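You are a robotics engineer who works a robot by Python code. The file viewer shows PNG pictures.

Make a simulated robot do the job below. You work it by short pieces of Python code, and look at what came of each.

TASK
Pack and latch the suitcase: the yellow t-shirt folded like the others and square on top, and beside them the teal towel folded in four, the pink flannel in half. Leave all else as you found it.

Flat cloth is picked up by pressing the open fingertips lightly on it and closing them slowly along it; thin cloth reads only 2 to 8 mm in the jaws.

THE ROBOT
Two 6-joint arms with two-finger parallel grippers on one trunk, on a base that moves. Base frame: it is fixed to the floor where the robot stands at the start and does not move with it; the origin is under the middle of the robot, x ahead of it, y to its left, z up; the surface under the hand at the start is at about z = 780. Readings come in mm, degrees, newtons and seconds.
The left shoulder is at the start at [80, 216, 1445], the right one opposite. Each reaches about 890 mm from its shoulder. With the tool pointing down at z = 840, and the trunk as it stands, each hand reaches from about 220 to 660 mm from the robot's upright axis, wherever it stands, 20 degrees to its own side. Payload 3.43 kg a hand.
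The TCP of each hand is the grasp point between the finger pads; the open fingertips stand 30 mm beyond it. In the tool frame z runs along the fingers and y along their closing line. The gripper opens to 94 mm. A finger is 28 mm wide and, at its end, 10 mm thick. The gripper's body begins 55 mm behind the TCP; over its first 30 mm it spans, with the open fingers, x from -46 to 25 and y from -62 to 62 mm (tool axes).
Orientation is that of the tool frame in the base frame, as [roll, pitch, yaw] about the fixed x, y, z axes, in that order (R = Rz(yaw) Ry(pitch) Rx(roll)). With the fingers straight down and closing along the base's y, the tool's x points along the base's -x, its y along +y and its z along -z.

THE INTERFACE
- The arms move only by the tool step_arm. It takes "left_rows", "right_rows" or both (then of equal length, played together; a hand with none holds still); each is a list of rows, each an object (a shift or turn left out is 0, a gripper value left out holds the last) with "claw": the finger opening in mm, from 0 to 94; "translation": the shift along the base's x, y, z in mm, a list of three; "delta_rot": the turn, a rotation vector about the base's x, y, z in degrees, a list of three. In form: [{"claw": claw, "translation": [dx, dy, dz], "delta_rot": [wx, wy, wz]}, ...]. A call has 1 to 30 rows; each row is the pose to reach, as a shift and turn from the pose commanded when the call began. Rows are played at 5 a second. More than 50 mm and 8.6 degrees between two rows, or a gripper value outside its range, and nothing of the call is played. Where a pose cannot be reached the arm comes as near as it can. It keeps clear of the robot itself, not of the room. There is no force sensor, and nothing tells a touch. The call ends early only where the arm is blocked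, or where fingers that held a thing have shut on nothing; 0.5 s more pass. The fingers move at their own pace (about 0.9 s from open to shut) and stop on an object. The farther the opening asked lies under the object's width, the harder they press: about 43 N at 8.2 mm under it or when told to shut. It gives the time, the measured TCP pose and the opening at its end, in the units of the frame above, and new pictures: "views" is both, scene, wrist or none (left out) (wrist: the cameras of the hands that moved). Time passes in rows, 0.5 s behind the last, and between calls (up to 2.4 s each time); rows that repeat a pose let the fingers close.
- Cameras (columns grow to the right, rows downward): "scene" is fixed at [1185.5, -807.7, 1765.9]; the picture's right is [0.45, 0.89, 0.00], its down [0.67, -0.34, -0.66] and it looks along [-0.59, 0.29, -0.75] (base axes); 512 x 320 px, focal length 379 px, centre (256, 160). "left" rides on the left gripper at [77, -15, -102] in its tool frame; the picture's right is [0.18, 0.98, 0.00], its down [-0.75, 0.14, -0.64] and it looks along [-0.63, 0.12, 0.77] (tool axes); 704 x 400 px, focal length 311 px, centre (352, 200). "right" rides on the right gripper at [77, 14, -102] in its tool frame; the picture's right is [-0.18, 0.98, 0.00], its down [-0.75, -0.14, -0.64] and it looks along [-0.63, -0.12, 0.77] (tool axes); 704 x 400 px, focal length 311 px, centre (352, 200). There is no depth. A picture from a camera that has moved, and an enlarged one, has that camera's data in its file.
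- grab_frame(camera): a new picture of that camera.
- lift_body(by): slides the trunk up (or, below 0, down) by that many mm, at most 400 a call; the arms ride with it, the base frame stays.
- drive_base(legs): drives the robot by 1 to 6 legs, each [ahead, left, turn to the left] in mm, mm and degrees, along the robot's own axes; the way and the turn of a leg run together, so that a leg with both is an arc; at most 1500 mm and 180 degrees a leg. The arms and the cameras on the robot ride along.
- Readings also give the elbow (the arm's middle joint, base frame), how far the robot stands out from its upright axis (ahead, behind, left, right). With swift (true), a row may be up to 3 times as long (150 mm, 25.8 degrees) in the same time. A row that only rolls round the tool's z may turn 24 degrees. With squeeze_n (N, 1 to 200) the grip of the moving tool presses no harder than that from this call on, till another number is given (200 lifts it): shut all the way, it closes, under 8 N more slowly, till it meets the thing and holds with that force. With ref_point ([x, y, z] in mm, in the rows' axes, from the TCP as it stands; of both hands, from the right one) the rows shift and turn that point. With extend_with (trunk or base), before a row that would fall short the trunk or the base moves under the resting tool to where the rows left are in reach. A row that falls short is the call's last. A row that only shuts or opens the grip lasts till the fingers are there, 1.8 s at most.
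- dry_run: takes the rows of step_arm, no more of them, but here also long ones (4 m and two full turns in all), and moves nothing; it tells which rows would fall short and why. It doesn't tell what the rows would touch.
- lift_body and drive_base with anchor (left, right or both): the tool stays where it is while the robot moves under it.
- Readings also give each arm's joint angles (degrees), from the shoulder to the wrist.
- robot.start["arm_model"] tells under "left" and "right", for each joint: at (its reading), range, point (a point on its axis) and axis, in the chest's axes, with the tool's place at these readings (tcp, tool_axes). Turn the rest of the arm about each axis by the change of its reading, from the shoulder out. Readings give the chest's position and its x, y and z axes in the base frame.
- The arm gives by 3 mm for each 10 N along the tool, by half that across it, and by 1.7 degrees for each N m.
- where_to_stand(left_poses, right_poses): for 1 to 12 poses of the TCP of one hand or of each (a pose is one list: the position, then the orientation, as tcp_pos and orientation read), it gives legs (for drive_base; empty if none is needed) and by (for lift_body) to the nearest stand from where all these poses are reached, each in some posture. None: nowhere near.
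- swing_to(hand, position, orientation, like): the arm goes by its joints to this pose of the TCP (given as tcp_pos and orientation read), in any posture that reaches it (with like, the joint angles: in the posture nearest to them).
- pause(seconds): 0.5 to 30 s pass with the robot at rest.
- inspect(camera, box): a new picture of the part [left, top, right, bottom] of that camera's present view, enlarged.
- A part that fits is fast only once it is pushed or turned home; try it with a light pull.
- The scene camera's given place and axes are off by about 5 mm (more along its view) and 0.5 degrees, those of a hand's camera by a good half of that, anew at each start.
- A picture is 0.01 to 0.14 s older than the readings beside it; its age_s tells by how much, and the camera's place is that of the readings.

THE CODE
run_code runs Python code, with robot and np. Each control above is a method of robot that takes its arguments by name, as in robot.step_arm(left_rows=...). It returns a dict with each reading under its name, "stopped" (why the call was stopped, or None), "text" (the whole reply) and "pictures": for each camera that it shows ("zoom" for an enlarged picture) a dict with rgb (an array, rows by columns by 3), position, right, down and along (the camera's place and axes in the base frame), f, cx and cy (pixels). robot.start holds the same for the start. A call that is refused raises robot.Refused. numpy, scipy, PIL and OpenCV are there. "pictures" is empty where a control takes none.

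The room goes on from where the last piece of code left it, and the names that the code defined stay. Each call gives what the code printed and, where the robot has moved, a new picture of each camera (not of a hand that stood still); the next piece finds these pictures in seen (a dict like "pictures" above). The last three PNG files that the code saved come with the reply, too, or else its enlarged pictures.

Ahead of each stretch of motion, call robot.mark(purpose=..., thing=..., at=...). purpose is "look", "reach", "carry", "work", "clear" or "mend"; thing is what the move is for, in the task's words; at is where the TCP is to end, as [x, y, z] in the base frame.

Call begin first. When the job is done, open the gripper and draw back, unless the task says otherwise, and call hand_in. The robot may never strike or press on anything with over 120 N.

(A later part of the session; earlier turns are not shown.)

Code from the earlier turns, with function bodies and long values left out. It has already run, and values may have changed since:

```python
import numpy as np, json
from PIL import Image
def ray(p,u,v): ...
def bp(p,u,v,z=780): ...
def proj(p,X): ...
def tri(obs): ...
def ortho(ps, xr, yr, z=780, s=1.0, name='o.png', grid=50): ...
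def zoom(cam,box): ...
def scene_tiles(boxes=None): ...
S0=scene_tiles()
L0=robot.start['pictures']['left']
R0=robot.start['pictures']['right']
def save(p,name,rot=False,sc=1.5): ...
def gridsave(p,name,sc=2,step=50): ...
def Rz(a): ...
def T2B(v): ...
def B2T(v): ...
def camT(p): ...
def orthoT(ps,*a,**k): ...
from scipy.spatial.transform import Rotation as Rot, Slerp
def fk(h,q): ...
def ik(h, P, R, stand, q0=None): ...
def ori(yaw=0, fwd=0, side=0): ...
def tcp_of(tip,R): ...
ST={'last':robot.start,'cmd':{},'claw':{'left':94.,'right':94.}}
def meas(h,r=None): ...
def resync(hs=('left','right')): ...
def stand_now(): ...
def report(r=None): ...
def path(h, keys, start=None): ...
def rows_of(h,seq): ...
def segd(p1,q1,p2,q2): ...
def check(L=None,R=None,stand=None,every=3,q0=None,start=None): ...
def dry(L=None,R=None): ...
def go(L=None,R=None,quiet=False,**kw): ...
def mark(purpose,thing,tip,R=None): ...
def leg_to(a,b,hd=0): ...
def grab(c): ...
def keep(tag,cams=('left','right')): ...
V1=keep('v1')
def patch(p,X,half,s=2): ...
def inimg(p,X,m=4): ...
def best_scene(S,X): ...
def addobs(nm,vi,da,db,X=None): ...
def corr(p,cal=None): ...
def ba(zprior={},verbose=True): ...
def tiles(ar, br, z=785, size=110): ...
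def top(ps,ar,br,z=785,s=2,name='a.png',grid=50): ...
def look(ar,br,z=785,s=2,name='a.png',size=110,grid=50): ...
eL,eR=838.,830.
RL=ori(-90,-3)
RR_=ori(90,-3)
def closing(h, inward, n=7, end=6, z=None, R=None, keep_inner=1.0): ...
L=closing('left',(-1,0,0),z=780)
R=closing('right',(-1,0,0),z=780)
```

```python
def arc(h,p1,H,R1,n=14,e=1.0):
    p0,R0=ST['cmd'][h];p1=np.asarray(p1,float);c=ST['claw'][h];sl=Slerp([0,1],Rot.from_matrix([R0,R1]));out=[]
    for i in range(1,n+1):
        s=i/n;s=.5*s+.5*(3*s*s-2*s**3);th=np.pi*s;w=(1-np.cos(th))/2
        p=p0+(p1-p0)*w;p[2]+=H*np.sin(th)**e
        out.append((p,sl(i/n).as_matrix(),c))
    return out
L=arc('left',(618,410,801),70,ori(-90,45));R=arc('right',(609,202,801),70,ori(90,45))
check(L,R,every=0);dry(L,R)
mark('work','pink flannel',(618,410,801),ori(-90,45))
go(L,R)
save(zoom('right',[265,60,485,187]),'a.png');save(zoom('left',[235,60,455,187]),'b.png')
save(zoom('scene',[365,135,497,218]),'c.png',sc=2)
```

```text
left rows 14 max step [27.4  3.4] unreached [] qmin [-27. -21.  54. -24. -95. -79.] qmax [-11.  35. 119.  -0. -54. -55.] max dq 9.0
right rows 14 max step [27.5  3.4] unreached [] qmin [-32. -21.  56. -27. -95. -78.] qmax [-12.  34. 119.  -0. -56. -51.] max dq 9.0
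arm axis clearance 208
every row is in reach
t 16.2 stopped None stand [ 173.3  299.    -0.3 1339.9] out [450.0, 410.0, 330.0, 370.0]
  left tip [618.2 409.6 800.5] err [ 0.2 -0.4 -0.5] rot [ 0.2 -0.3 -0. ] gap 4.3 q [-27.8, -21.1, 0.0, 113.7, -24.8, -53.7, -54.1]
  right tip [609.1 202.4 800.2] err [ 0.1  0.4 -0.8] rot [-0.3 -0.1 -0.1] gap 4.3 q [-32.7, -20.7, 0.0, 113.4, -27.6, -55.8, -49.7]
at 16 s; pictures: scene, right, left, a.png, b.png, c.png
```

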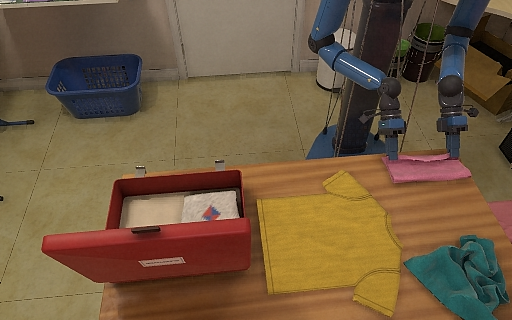

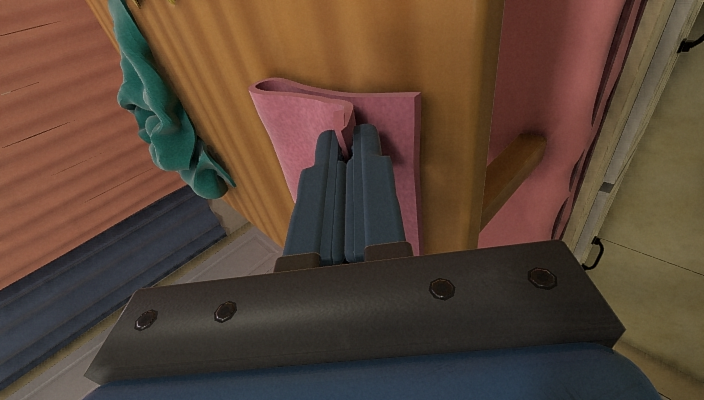

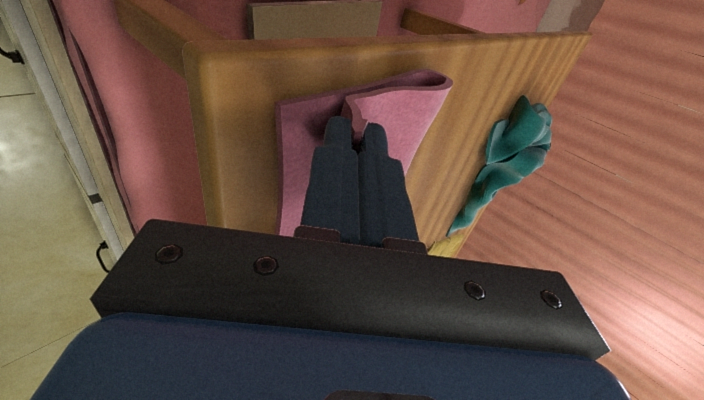

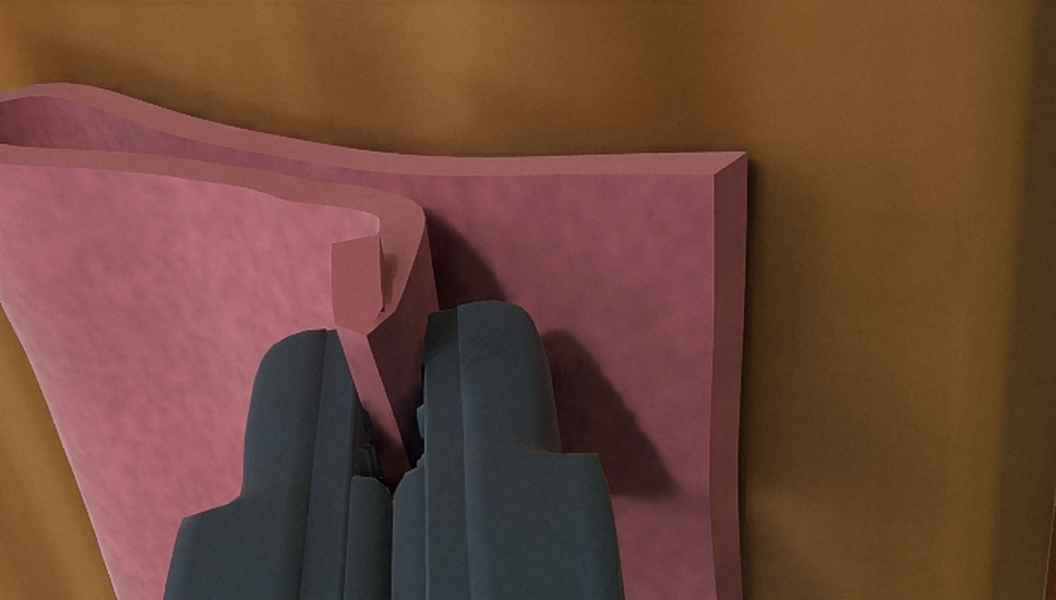

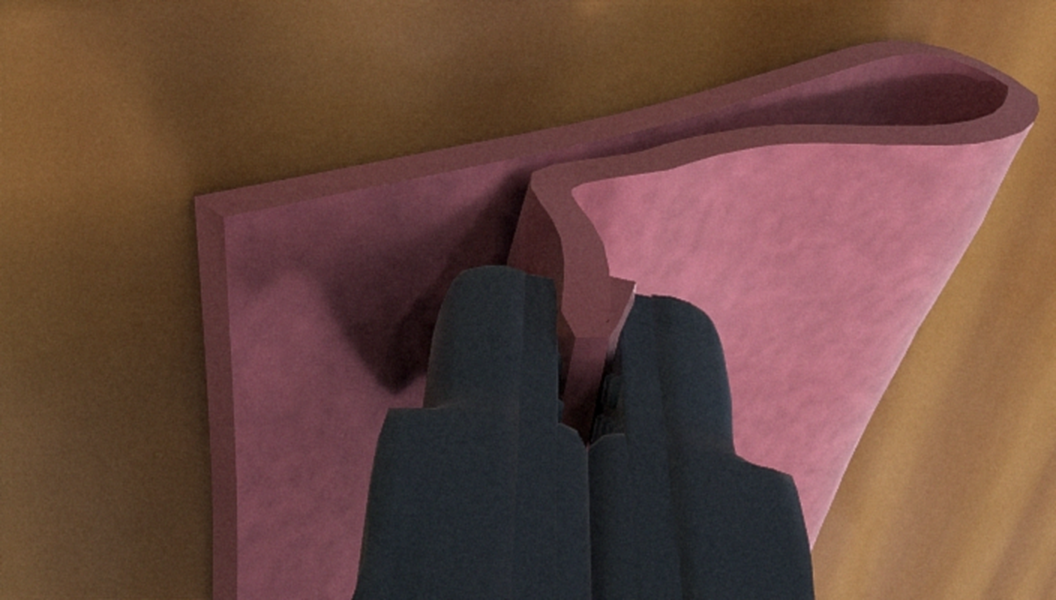

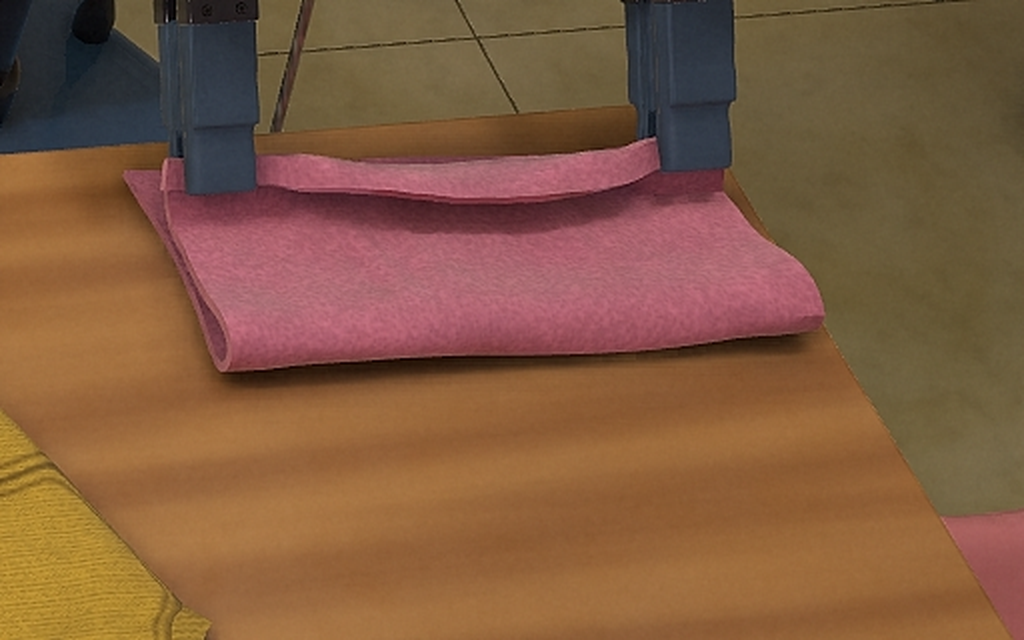

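```python
V4=keep('v4')
a=top(V4['right'],(550,760),(140,300),z=785,s=3,name='a.png',grid=25)
b=top(V4['left'],(550,760),(320,480),z=785,s=3,name='a.png',grid=25)
Image.fromarray(np.hstack([b,a])).save('a.png')
ps=look((550,760),(140,480),z=785,s=3,name='b.png',grid=25,size=86)
```

```text
at 16 s; pictures: a.png, b.png
```

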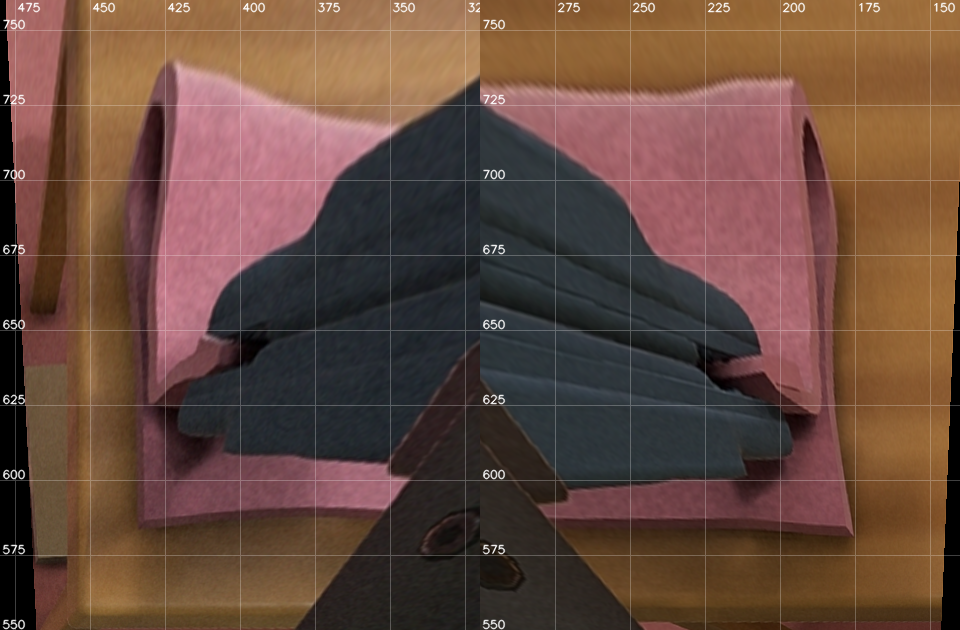

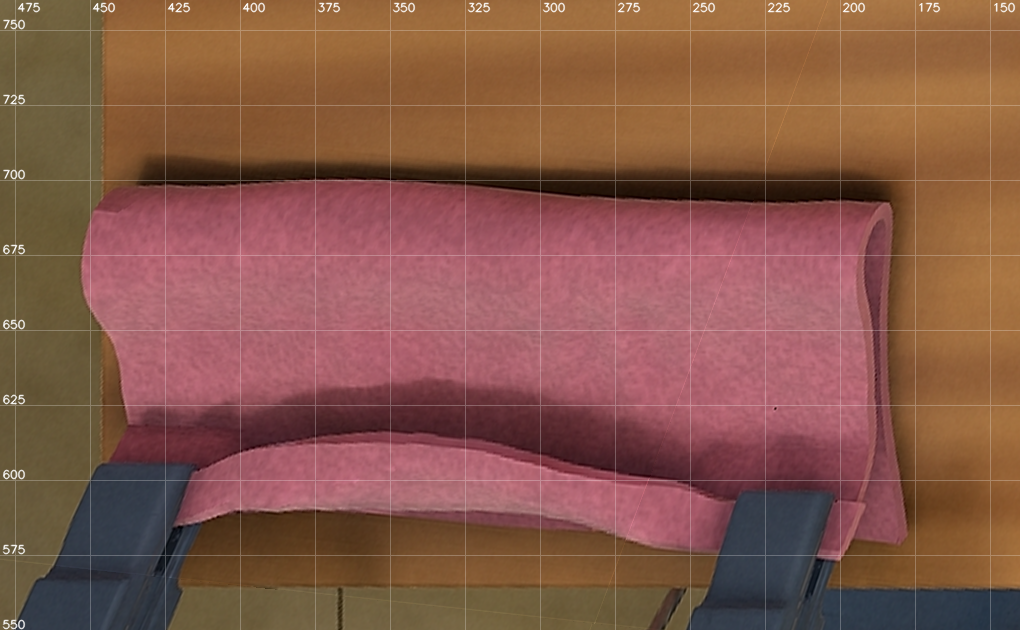

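```python
def release(h,updir,w=34,back=45,n=3,nb=4):
    # open with the lower finger staying, then draw back along the fingers
    p,R=ST['cmd'][h];y=R[:,1]*np.sign(R[:,1]@np.asarray(updir,float))
    p1=p+y*(w-5)/2
    return path(h,[(1,p,R,12),(n,p1,R,w),(nb,p1-R[:,2]*back,R,w)],start=(p,R,5))
L=release('left',(0,0,1));R=release('right',(0,0,1))
check(L,R,every=0)
mark('clear','pink flannel',L[-1][0],L[-1][1])
go(L,R)
ps=look((550,760),(140,480),z=788,s=3,name='b.png',grid=25,size=86)
```

```text
left rows 8 max step [16.5  0. ] unreached [] qmin [-30. -24. 114. -24. -61. -57.] qmax [-26. -20. 124. -23. -54. -55.] max dq 3.0
right rows 8 max step [16.5  0. ] unreached [] qmin [-35. -24. 114. -27. -63. -53.] qmax [-31. -19. 123. -25. -56. -50.] max dq 3.0
arm axis clearance 208
t 23.2 stopped None stand [ 173.7  299.1   -0.3 1339.9] out [440.0, 410.0, 340.0, 370.0]
  left tip [596.9 410.2 843. ] err [ 0.4  0.2 -0.1] rot [ 0.2 -0.2 -0. ] gap 34.2 q [-30.5, -24.3, 0.0, 123.5, -24.8, -60.8, -54.6]
  right tip [587.2 201.5 841.9] err [-0.3 -0.5 -1.2] rot [-0.4  0.  -0.1] gap 34.2 q [-35.7, -23.8, 0.0, 123.1, -27.6, -63.2, -50.2]
at 23 s; pictures: scene, right, left, b.png
```

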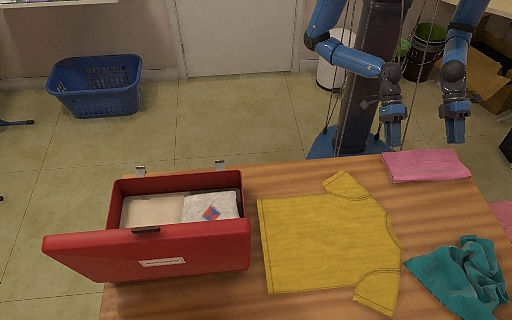

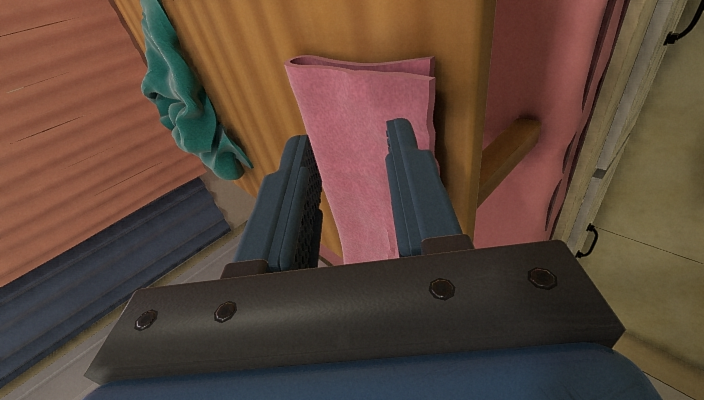

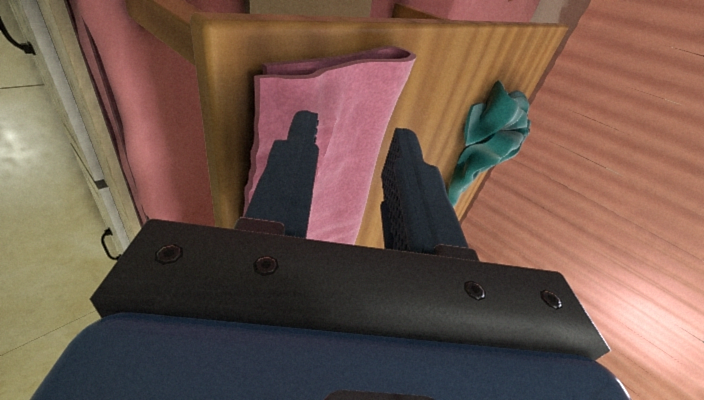

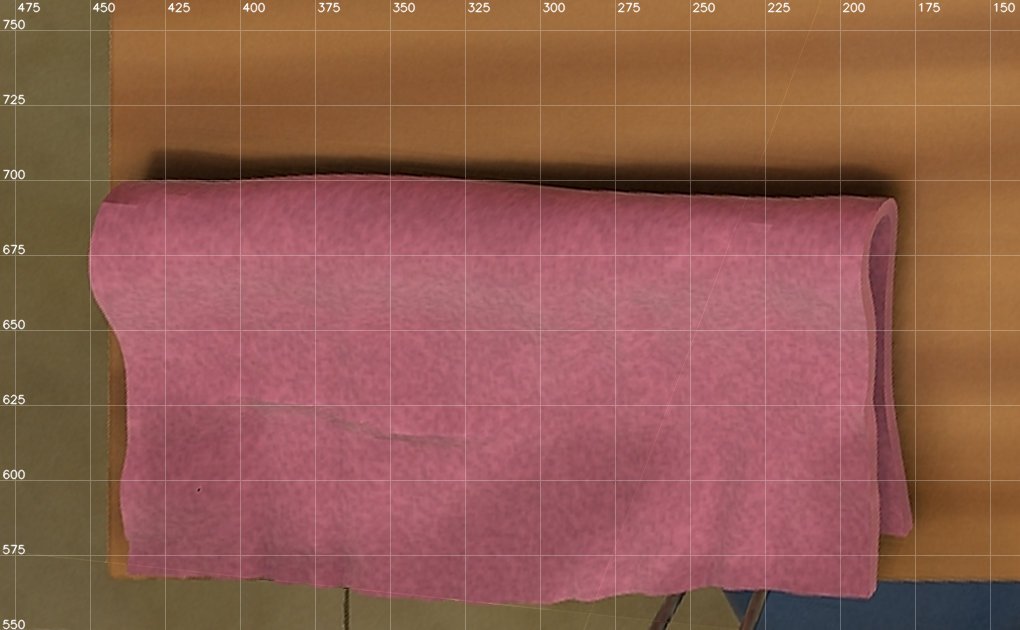

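```python
V5=keep('v5')
zr=zoom('right',[275,30,475,143]);zr['cam']='right';gridsave(zr,'a.png',1.5)
zl=zoom('left',[235,25,435,138]);zl['cam']='left';gridsave(zl,'b.png',1.5)
zs=zoom('scene',[375,138,480,204]);zs['cam']='scene';gridsave(zs,'c.png',2)
def triT(obs): return tri([(camT(corr(p)),u,v) for p,u,v in obs])
print('handle',triT([(V4['right'],597,241),(V5['right'],592,226),(V5['left'],101,245)][:2]))
for zz in (120,170,220): print(zz,np.round(bp(camT(corr(V5['right'])),597,238,zz)),np.round(bp(camT(corr(V5['left'])),101,243,zz)),np.round(bp(camT(corr(L0)),492,108,zz)))
```

```text
handle (array([530.75482482, 728.79165038, 230.52281777]), [array([ 0.6, -0.1]), array([-0.5,  0.1])])
120 [516. 859. 120.] [ 508. -267.  120.] [520. 830. 120.]
170 [514. 813. 170.] [ 507. -221.  170.] [514. 799. 170.]
220 [512. 768. 220.] [ 506. -174.  220.] [508. 768. 220.]
at 23 s; pictures: a.png, b.png, c.png
```

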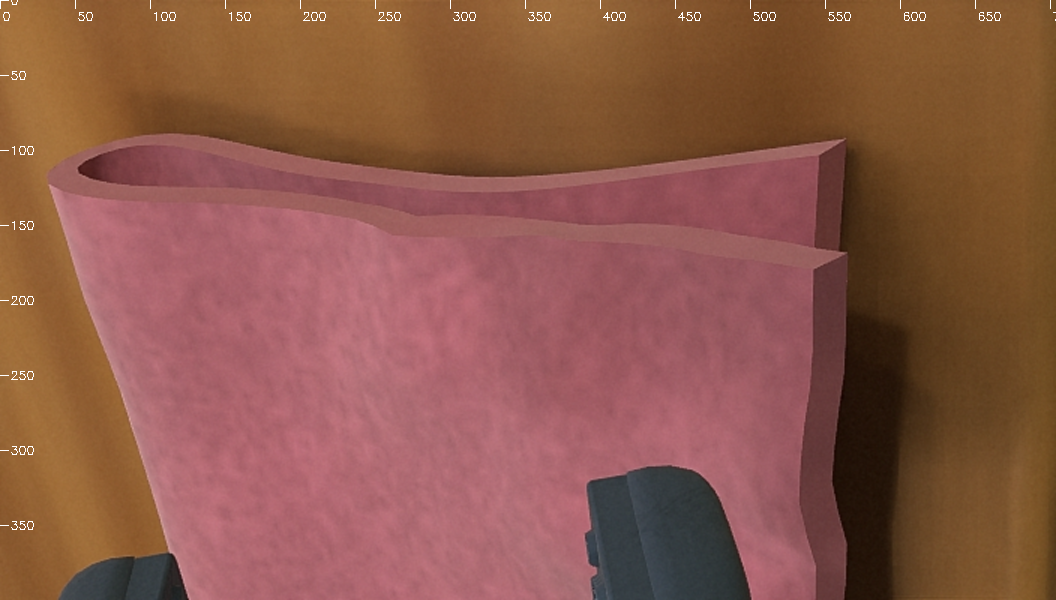

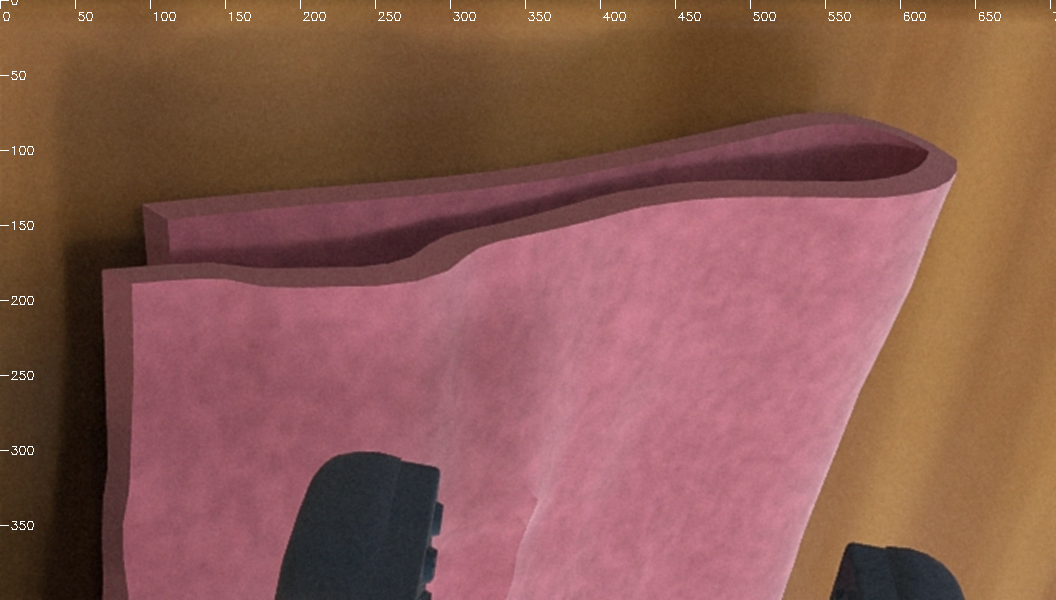

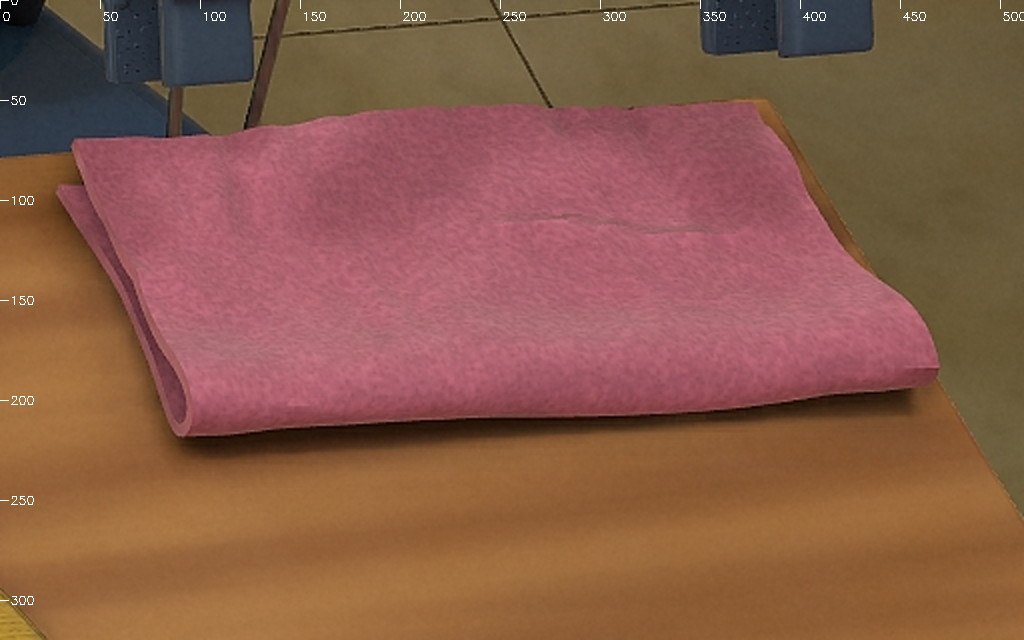

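```python
SS=look((590,1120),(-300,170),z=783,s=1.8,name='a.png')
gridsave(V1['right'],'b.png',2)
zc=zoom('scene',[195,150,275,200]);zc['cam']='scene';gridsave(zc,'c.png',2)
```

```text
at 23 s; pictures: a.png, b.png, c.png
```

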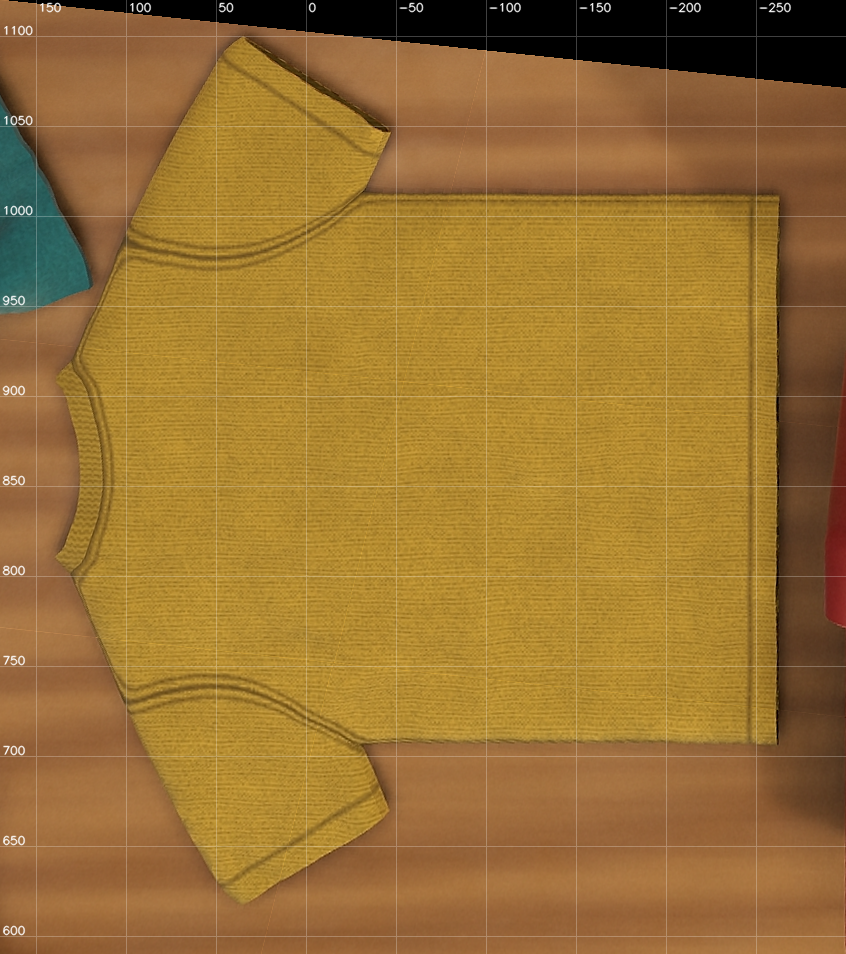

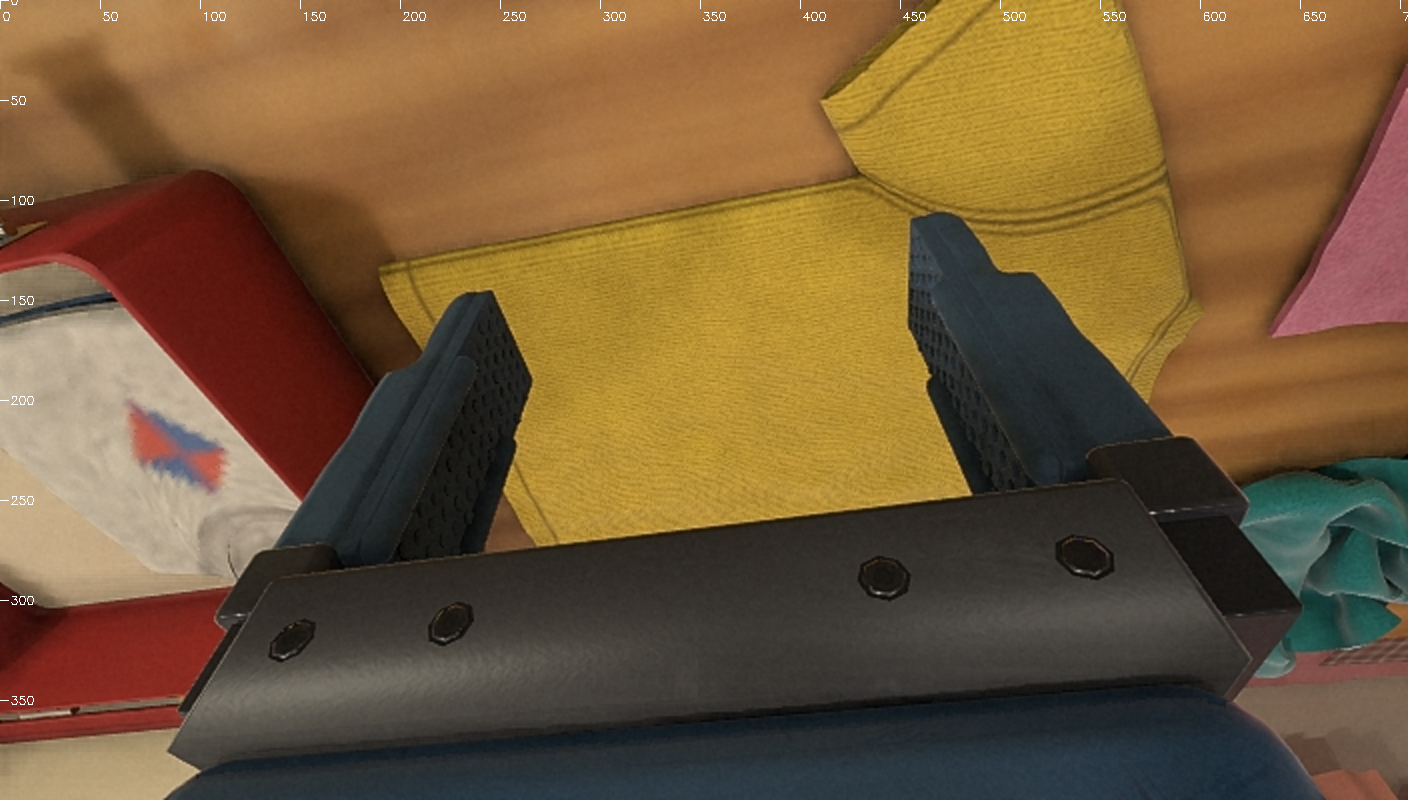

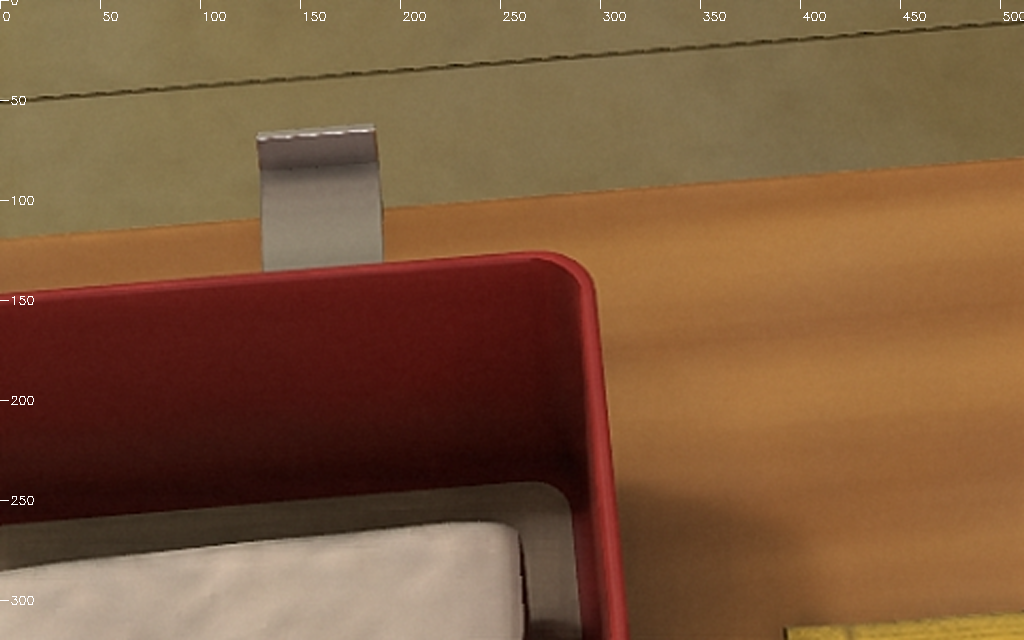

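```python
print('rim corner',triT([(zc,289,133),(V1['right'],41,130),(R0,174,135)]))
zp=zoom('scene',[190,195,240,226]);zp['cam']='scene'
print('print',triT([(V1['right'],88,223),(R0,114,202),(S0[0],211.5,213)]))
# camera cube of right hand
for ch in (1380,1350,1320):
  for h,tip,R in [('left',(662,5,781),ori(-58)),('left',(505,5,800),ori(-58,20)),('left',(610,5,875),ori(-90,0)),('left',(715,5,795),ori(-122,-30)),('right',(724,-240,781),ori(90)),('right',(570,-240,790),ori(90,20)),('right',(650,-240,795),ori(90,-35))]:
    q,e,pts=ik(h,tcp_of(tip,R),R,(178,-120,0,ch),ST['last'][h+'_joint angles']);print(ch,h,tip,np.round(q),round(e,1),np.round(pts[3]))
```

```text
rim corner (array([ 654.68382971, -304.55716191,  864.64845973]), [array([2.9, 1.3]), array([-0.4, -0. ]), array([-2.2, -0.7])])
print (array([ 769.72145321, -398.24731198,  819.97586004]), [array([-2.4,  0.7]), array([-0.6, -0.9]), array([0.7, 0.5])])
1380 left (662, 5, 781) [-13.   9.   0.  85.   0. -94. -45.] 0.0 [ 350.   75. 1028.]
1380 left (505, 5, 800) [-29. -27.   0. 120. -10. -76. -29.] 0.0 [ 144.  157. 1039.]
1380 left (610, 5, 875) [ -14.    3.    0.  110.    0. -113.  -76.] 0.0 [ 313.   82. 1020.]
1380 left (715, 5, 795) [  -9.   51.    0.   12.    4.  -91. -114.] 8.4 [ 558.   48. 1180.]
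1380 right (724, -240, 781) [-12.  20.   0.  70.   0. -90. -78.] 0.0 [ 413. -304. 1052.]
1380 right (570, -240, 790) [-22. -17.   0. 111.  -8. -76. -67.] 0.0 [ 194. -362. 1022.]
1380 right (650, -240, 795) [ -10.   35.    0.   40.    6. -110.  -79.] 0.0 [ 492. -293. 1105.]
1350 left (662, 5, 781) [ -13.    9.    0.   90.    0. -100.  -45.] 0.0 [351.  75. 999.]
1350 left (505, 5, 800) [-29. -27.   0. 125. -10. -81. -29.] 0.0 [ 144.  158. 1010.]
1350 left (610, 5, 875) [ -14.    3.    0.  114.    0. -115.  -76.] 10.4 [313.  81. 990.]
1350 left (715, 5, 795) [  -9.   47.    0.   25.    5. -102. -113.] 0.0 [ 545.   50. 1131.]
1350 right (724, -240, 781) [-12.  20.   0.  76.   0. -96. -78.] 0.0 [ 411. -304. 1021.]
1350 right (570, -240, 790) [-22. -17.   0. 117.  -8. -81. -68.] 0.0 [ 194. -362.  992.]
1350 right (650, -240, 795) [ -10.   34.    0.   46.    7. -115.  -79.] 7.4 [ 488. -294. 1071.]
1320 left (662, 5, 781) [ -13.   10.    0.   95.    0. -105.  -45.] 0.0 [353.  74. 969.]
1320 left (505, 5, 800) [-29. -26.   0. 130.  -9. -87. -30.] 0.0 [146. 156. 979.]
1320 left (610, 5, 875) [ -14.    2.    0.  119.   -0. -115.  -76.] 27.1 [309.  83. 960.]
1320 left (715, 5, 795) [  -9.   43.    0.   40.    5. -112. -112.] 0.0 [ 527.   53. 1078.]
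1320 right (724, -240, 781) [ -12.   20.    0.   81.    0. -101.  -78.] 0.0 [ 412. -304.  992.]
1320 right (570, -240, 790) [-22. -16.   0. 122.  -7. -87. -68.] 0.0 [ 197. -360.  962.]
1320 right (650, -240, 795) [ -10.   40.    0.   39.    7. -115.  -79.] 29.1 [ 513. -289. 1065.]
at 23 s; pictures: 086_zoom.png
```

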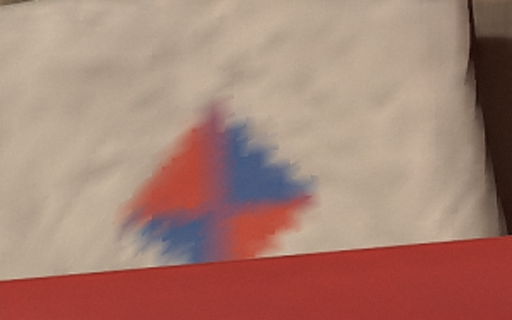

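```python
mark('reach','yellow t-shirt',(654,7,781))
r=robot.drive_base(legs=[leg_to(176,-120)]);ST['last']=r;resync();report()
V6=keep('v6')
nS=np.array([.846,.533,0])
def lean(yaw,toward,deg):
    # fingers lean by deg toward the horizontal direction given
    t=np.asarray(toward,float);t=t/np.linalg.norm(t)
    return ori(yaw,deg*t[0],deg*t[1])
RL=lean(-57.8,nS,2.5);RR_=ori(90,2.5)
L=path('left',[(9,(654.5,7.5,815),RL,44)]);R=path('right',[(9,(721,-244,815),RR_,38)])
check(L,R,every=0)
go(L,R)
V7=keep('v7')
a=top(V7['right'],(590,790),(-300,-170),z=783,s=3,name='a.png',grid=25)
b=top(V7['left'],(590,790),(-80,100),z=783,s=3,name='a.png',grid=25)
Image.fromarray(np.hstack([b,a])).save('a.png')
```

```text
t 26.6 stopped None stand [ 177.  -119.3    0.2 1339.9] out [440.0, 400.0, 350.0, 350.0]
  left tip [599.4  -3.9 843.1] err [0. 0. 0.] rot [0. 0. 0.] gap 34.2 q [-30.5, -24.2, 0.0, 123.4, -24.8, -60.8, -54.6]
  right tip [ 591.7 -212.3  841.9] err [0. 0. 0.] rot [0. 0. 0.] gap 34.2 q [-35.7, -23.8, 0.0, 123.1, -27.6, -63.1, -50.2]
left rows 9 max step [9.2 5.9] unreached [] qmin [ -29.  -21.  100.  -21. -106.  -55.] qmax [-14.   8. 123.  -2. -67. -45.] max dq 6.0
right rows 9 max step [17.4  4.7] unreached [] qmin [ -31.  -20.   87.  -21. -102.  -79.] qmax [-11.  18. 122.  -1. -68. -58.] max dq 7.0
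arm axis clearance 206
t 29.0 stopped None stand [ 176.2 -118.4    0.2 1340. ] out [590.0, 400.0, 350.0, 330.0]
  left tip [654.3   8.4 815.8] err [-0.2  0.9  0.8] rot [-0.1 -0.1 -0. ] gap 43.2 q [-13.8, 8.1, 0.0, 100.1, -1.7, -106.4, -44.7]
  right tip [ 721.2 -243.8  815.1] err [0.2 0.2 0.1] rot [ 0.2 -0.2 -0. ] gap 37.1 q [-10.9, 17.6, 0.0, 87.0, -0.3, -101.9, -78.9]
at 29 s; pictures: scene, right, left, a.png
```

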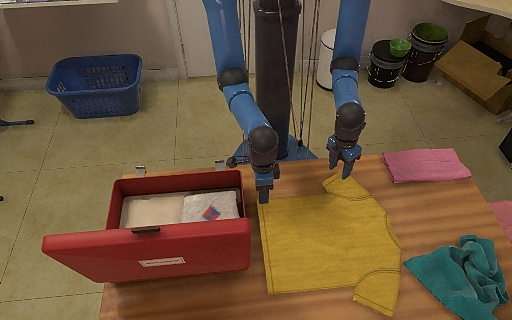

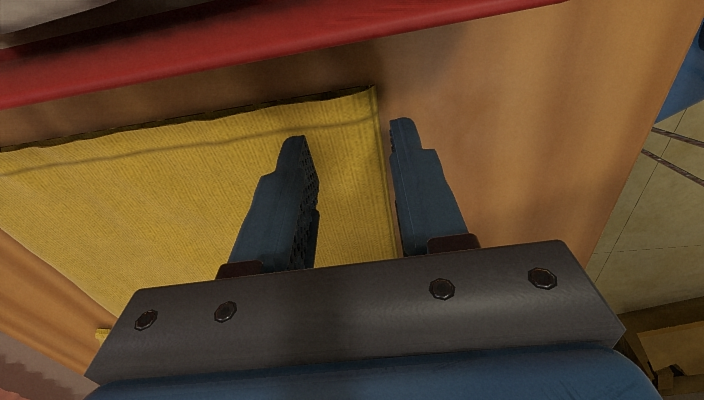

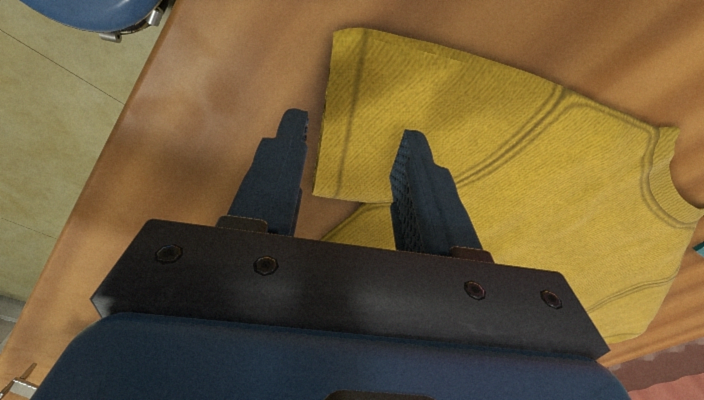

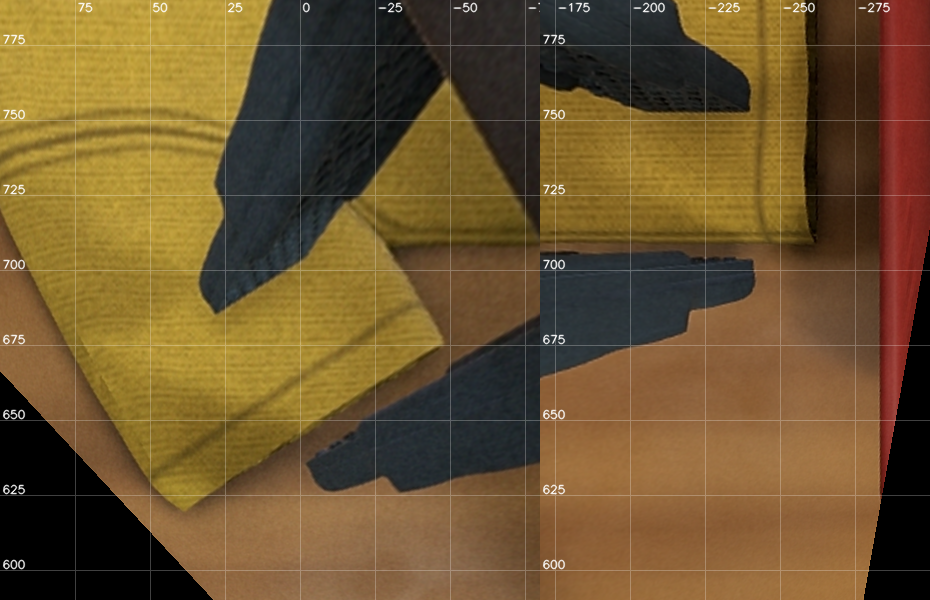

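```python
for zz in (100,200,280): print('base',zz,[np.round(bp(camT(corr(V7['left'])),u,v,zz)[:2]) for u,v in [(20,5),(70,28),(110,33),(140,20),(160,0),(110,42),(162,15)]])
L=path('left',[(3,(657,8,783),RL,44),(1,(657,8,780.5),RL,44)]);R=path('right',[(3,(722,-244,783),RR_,38),(1,(722,-244,780.5),RR_,38)])
go(L,R)
def closing(h,inward,n=7,end=6,z=None,R=None,keep_inner=1.0):
    p,R0=ST['cmd'][h];c0=ST['claw'][h];out=[];inward=np.asarray(inward,float)
    sl=Slerp([0,1],Rot.from_matrix([R0,R0 if R is None else R]))
    for i in range(1,n+2):
        c=c0+(end-c0)*i/n if i<=n else 0.;s=(i-1)/n
        q=p+inward*(c0-end)/2*keep_inner*s
        if z is not None: q[2]=p[2]+(z-p[2])*s
        out.append((q,sl(s).as_matrix(),c))
    out.append(out[-1])
    return out
save(zoom('right',[245,60,485,196]),'a.png');save(zoom('left',[235,40,495,188]),'b.png')
```

```text
base 100 [array([ 153., -514.]), array([ 247., -491.]), array([ 318., -439.]), array([ 359., -363.]), array([ 377., -292.]), array([ 324., -460.]), array([ 392., -318.])]
base 200 [array([ 206., -446.]), array([ 288., -425.]), array([ 351., -380.]), array([ 387., -313.]), array([ 403., -250.]), array([ 356., -398.]), array([ 417., -273.])]
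base 280 [array([ 247., -391.]), array([ 321., -373.]), array([ 377., -332.]), array([ 410., -272.]), array([ 424., -216.]), array([ 382., -349.]), array([ 436., -237.])]
t 30.3 stopped None stand [ 176.7 -118.3    0.2 1340.1] out [590.0, 400.0, 350.0, 330.0]
  left tip [657.2   8.1 781.5] err [0.2 0.1 1. ] rot [-0.1 -0.2  0. ] gap 43.2 q [-13.8, 7.6, 0.0, 94.5, -1.8, -100.1, -44.6]
  right tip [ 722.  -243.6  781.8] err [0.  0.4 1.3] rot [ 0.2 -0.4 -0. ] gap 37.1 q [-10.9, 17.1, 0.0, 81.7, -0.4, -95.9, -78.9]
at 30 s; pictures: scene, right, left, a.png, b.png
```

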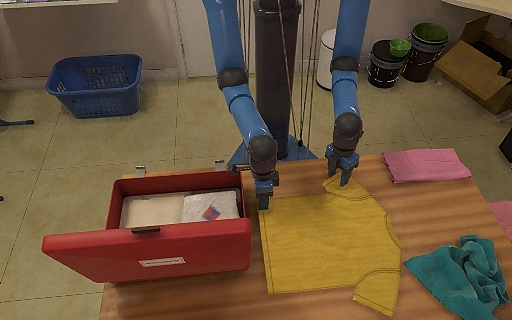

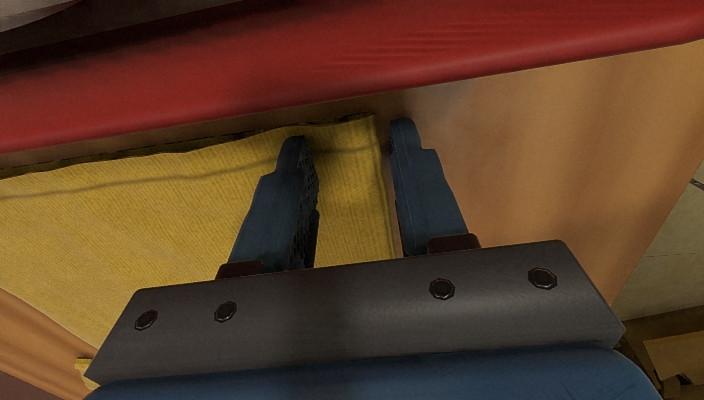

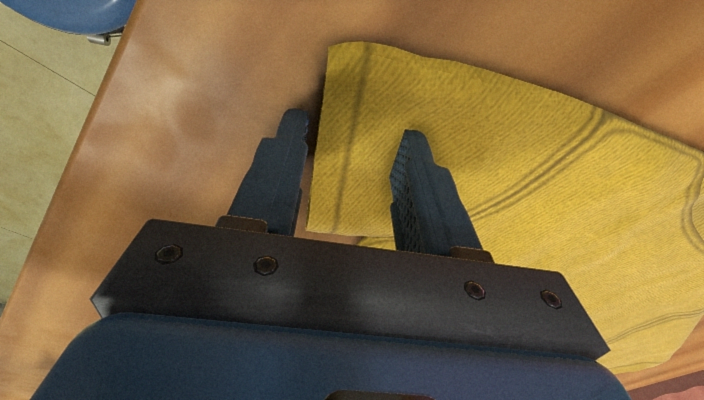

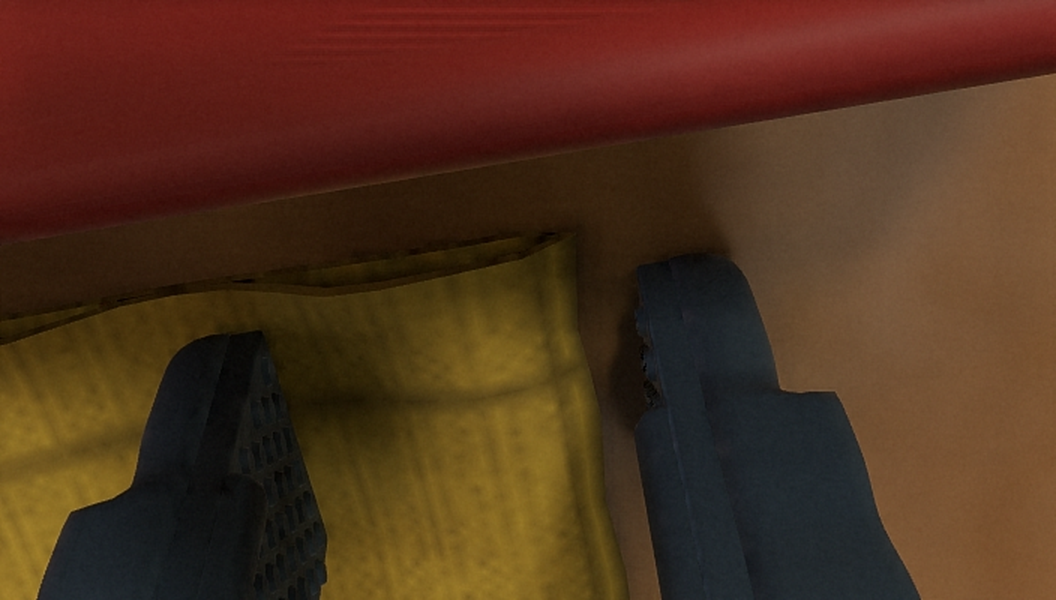

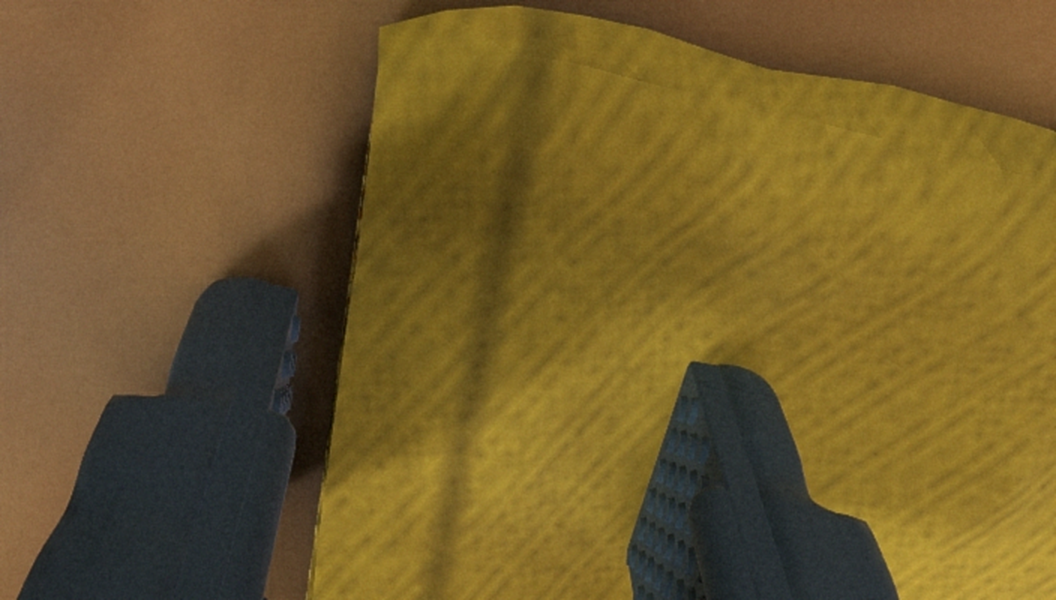

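```python
mark('work','yellow t-shirt',(673,18,781))
L=closing('left',nS,n=6,z=779.8);R=closing('right',(1,0,0),n=6,z=779.8)
go(L,R,squeeze_n=25)
save(zoom('right',[245,60,485,196]),'a.png');save(zoom('left',[235,40,495,188]),'b.png')
```

```text
t 33.1 stopped None stand [ 175.9 -118.2    0.2 1340. ] out [600.0, 400.0, 350.0, 330.0]
  left tip [672.7  18.4 782. ] err [-0.4  0.3  2.2] rot [ 0.  -0.4  0.1] gap 4.0 q [-12.0, 9.6, 0.0, 92.0, -1.9, -99.4, -46.3]
  right tip [ 738.  -243.4  782.4] err [0.  0.6 2.6] rot [-0.1 -0.4  0. ] gap 4.3 q [-10.7, 19.9, 0.0, 77.6, -0.6, -94.8, -79.1]
at 33 s; pictures: scene, right, left, a.png, b.png
```

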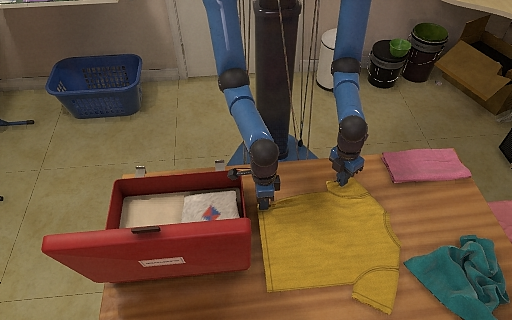

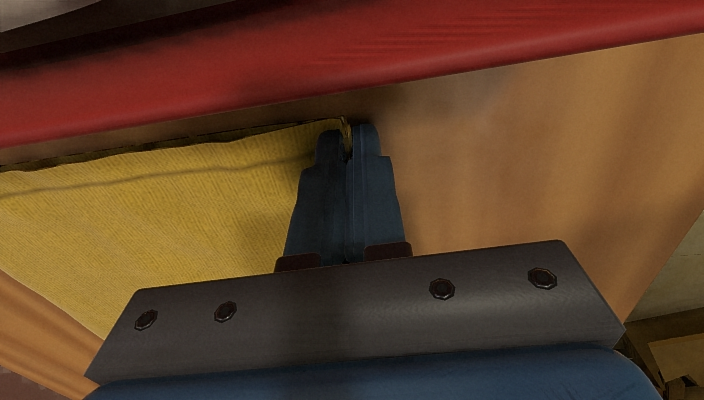

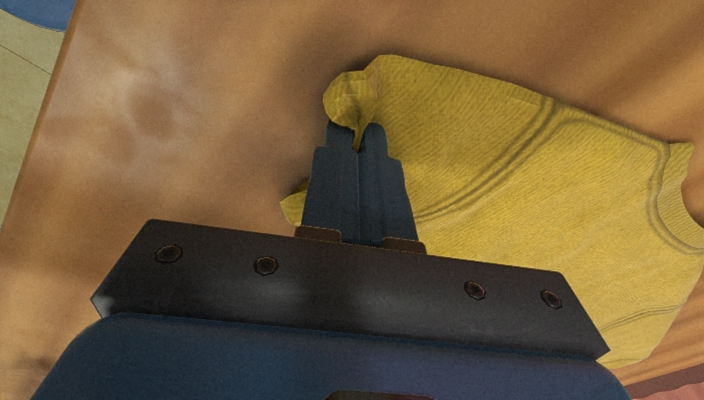

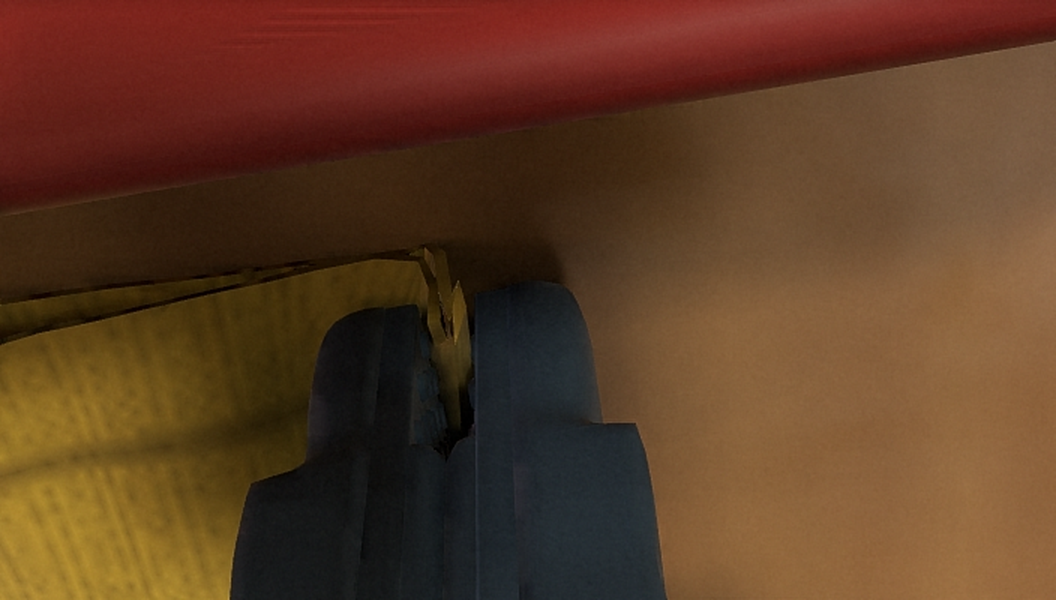

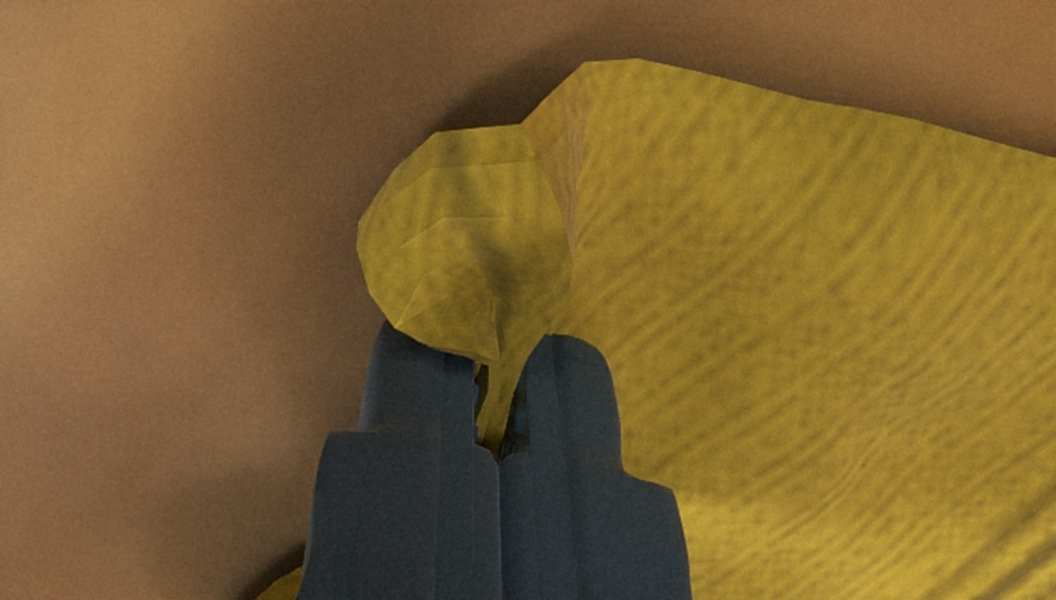

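```python
pl,pr=ST['cmd']['left'][0].copy(),ST['cmd']['right'][0].copy()
def Ry_f(deg): return Rot.from_rotvec(np.radians([0,-deg,0])).as_matrix()
L=path('left',[(2,pl+[-8,0,10],None,0),(4,pl+[-80,0,16],Ry_f(10)@RL,0),(5,pl+[-170,0,16],Ry_f(20)@RL,0)])
R=path('right',[(2,pr+[-8,0,10],None,0),(4,pr+[-80,0,16],Ry_f(10)@RR_,0),(5,pr+[-170,0,16],Ry_f(20)@RR_,0)])
check(L,R,every=0)
mark('work','yellow t-shirt',L[-1][0],L[-1][1])
go(L,R)
SS=look((470,980),(-300,190),z=784,s=1.8,name='a.png')
```

```text
left rows 11 max step [23.   2.5] unreached [] qmin [ -28.  -28.   93.  -12. -101.  -46.] qmax [-12.  10. 127.  -2. -80. -29.] max dq 5.0
right rows 11 max step [23.   2.5] unreached [] qmin [-22. -18.  78.  -8. -97. -79.] qmax [-11.  20. 120.  -0. -81. -68.] max dq 6.0
arm axis clearance 264
t 35.9 stopped None stand [ 177.5 -118.3    0.2 1339.9] out [400.0, 400.0, 350.0, 330.0]
  left tip [503.4  19.  796.1] err [0.3 0.9 0.3] rot [0.  0.2 0.2] gap 4.0 q [-28.1, -28.3, 0.0, 126.9, -11.5, -79.8, -29.4]
  right tip [ 568.3 -243.4  796.5] err [0.3 0.6 0.7] rot [-0.2 -0.   0. ] gap 4.3 q [-22.2, -18.5, 0.0, 120.4, -8.7, -81.2, -67.8]
at 36 s; pictures: scene, right, left, a.png
```

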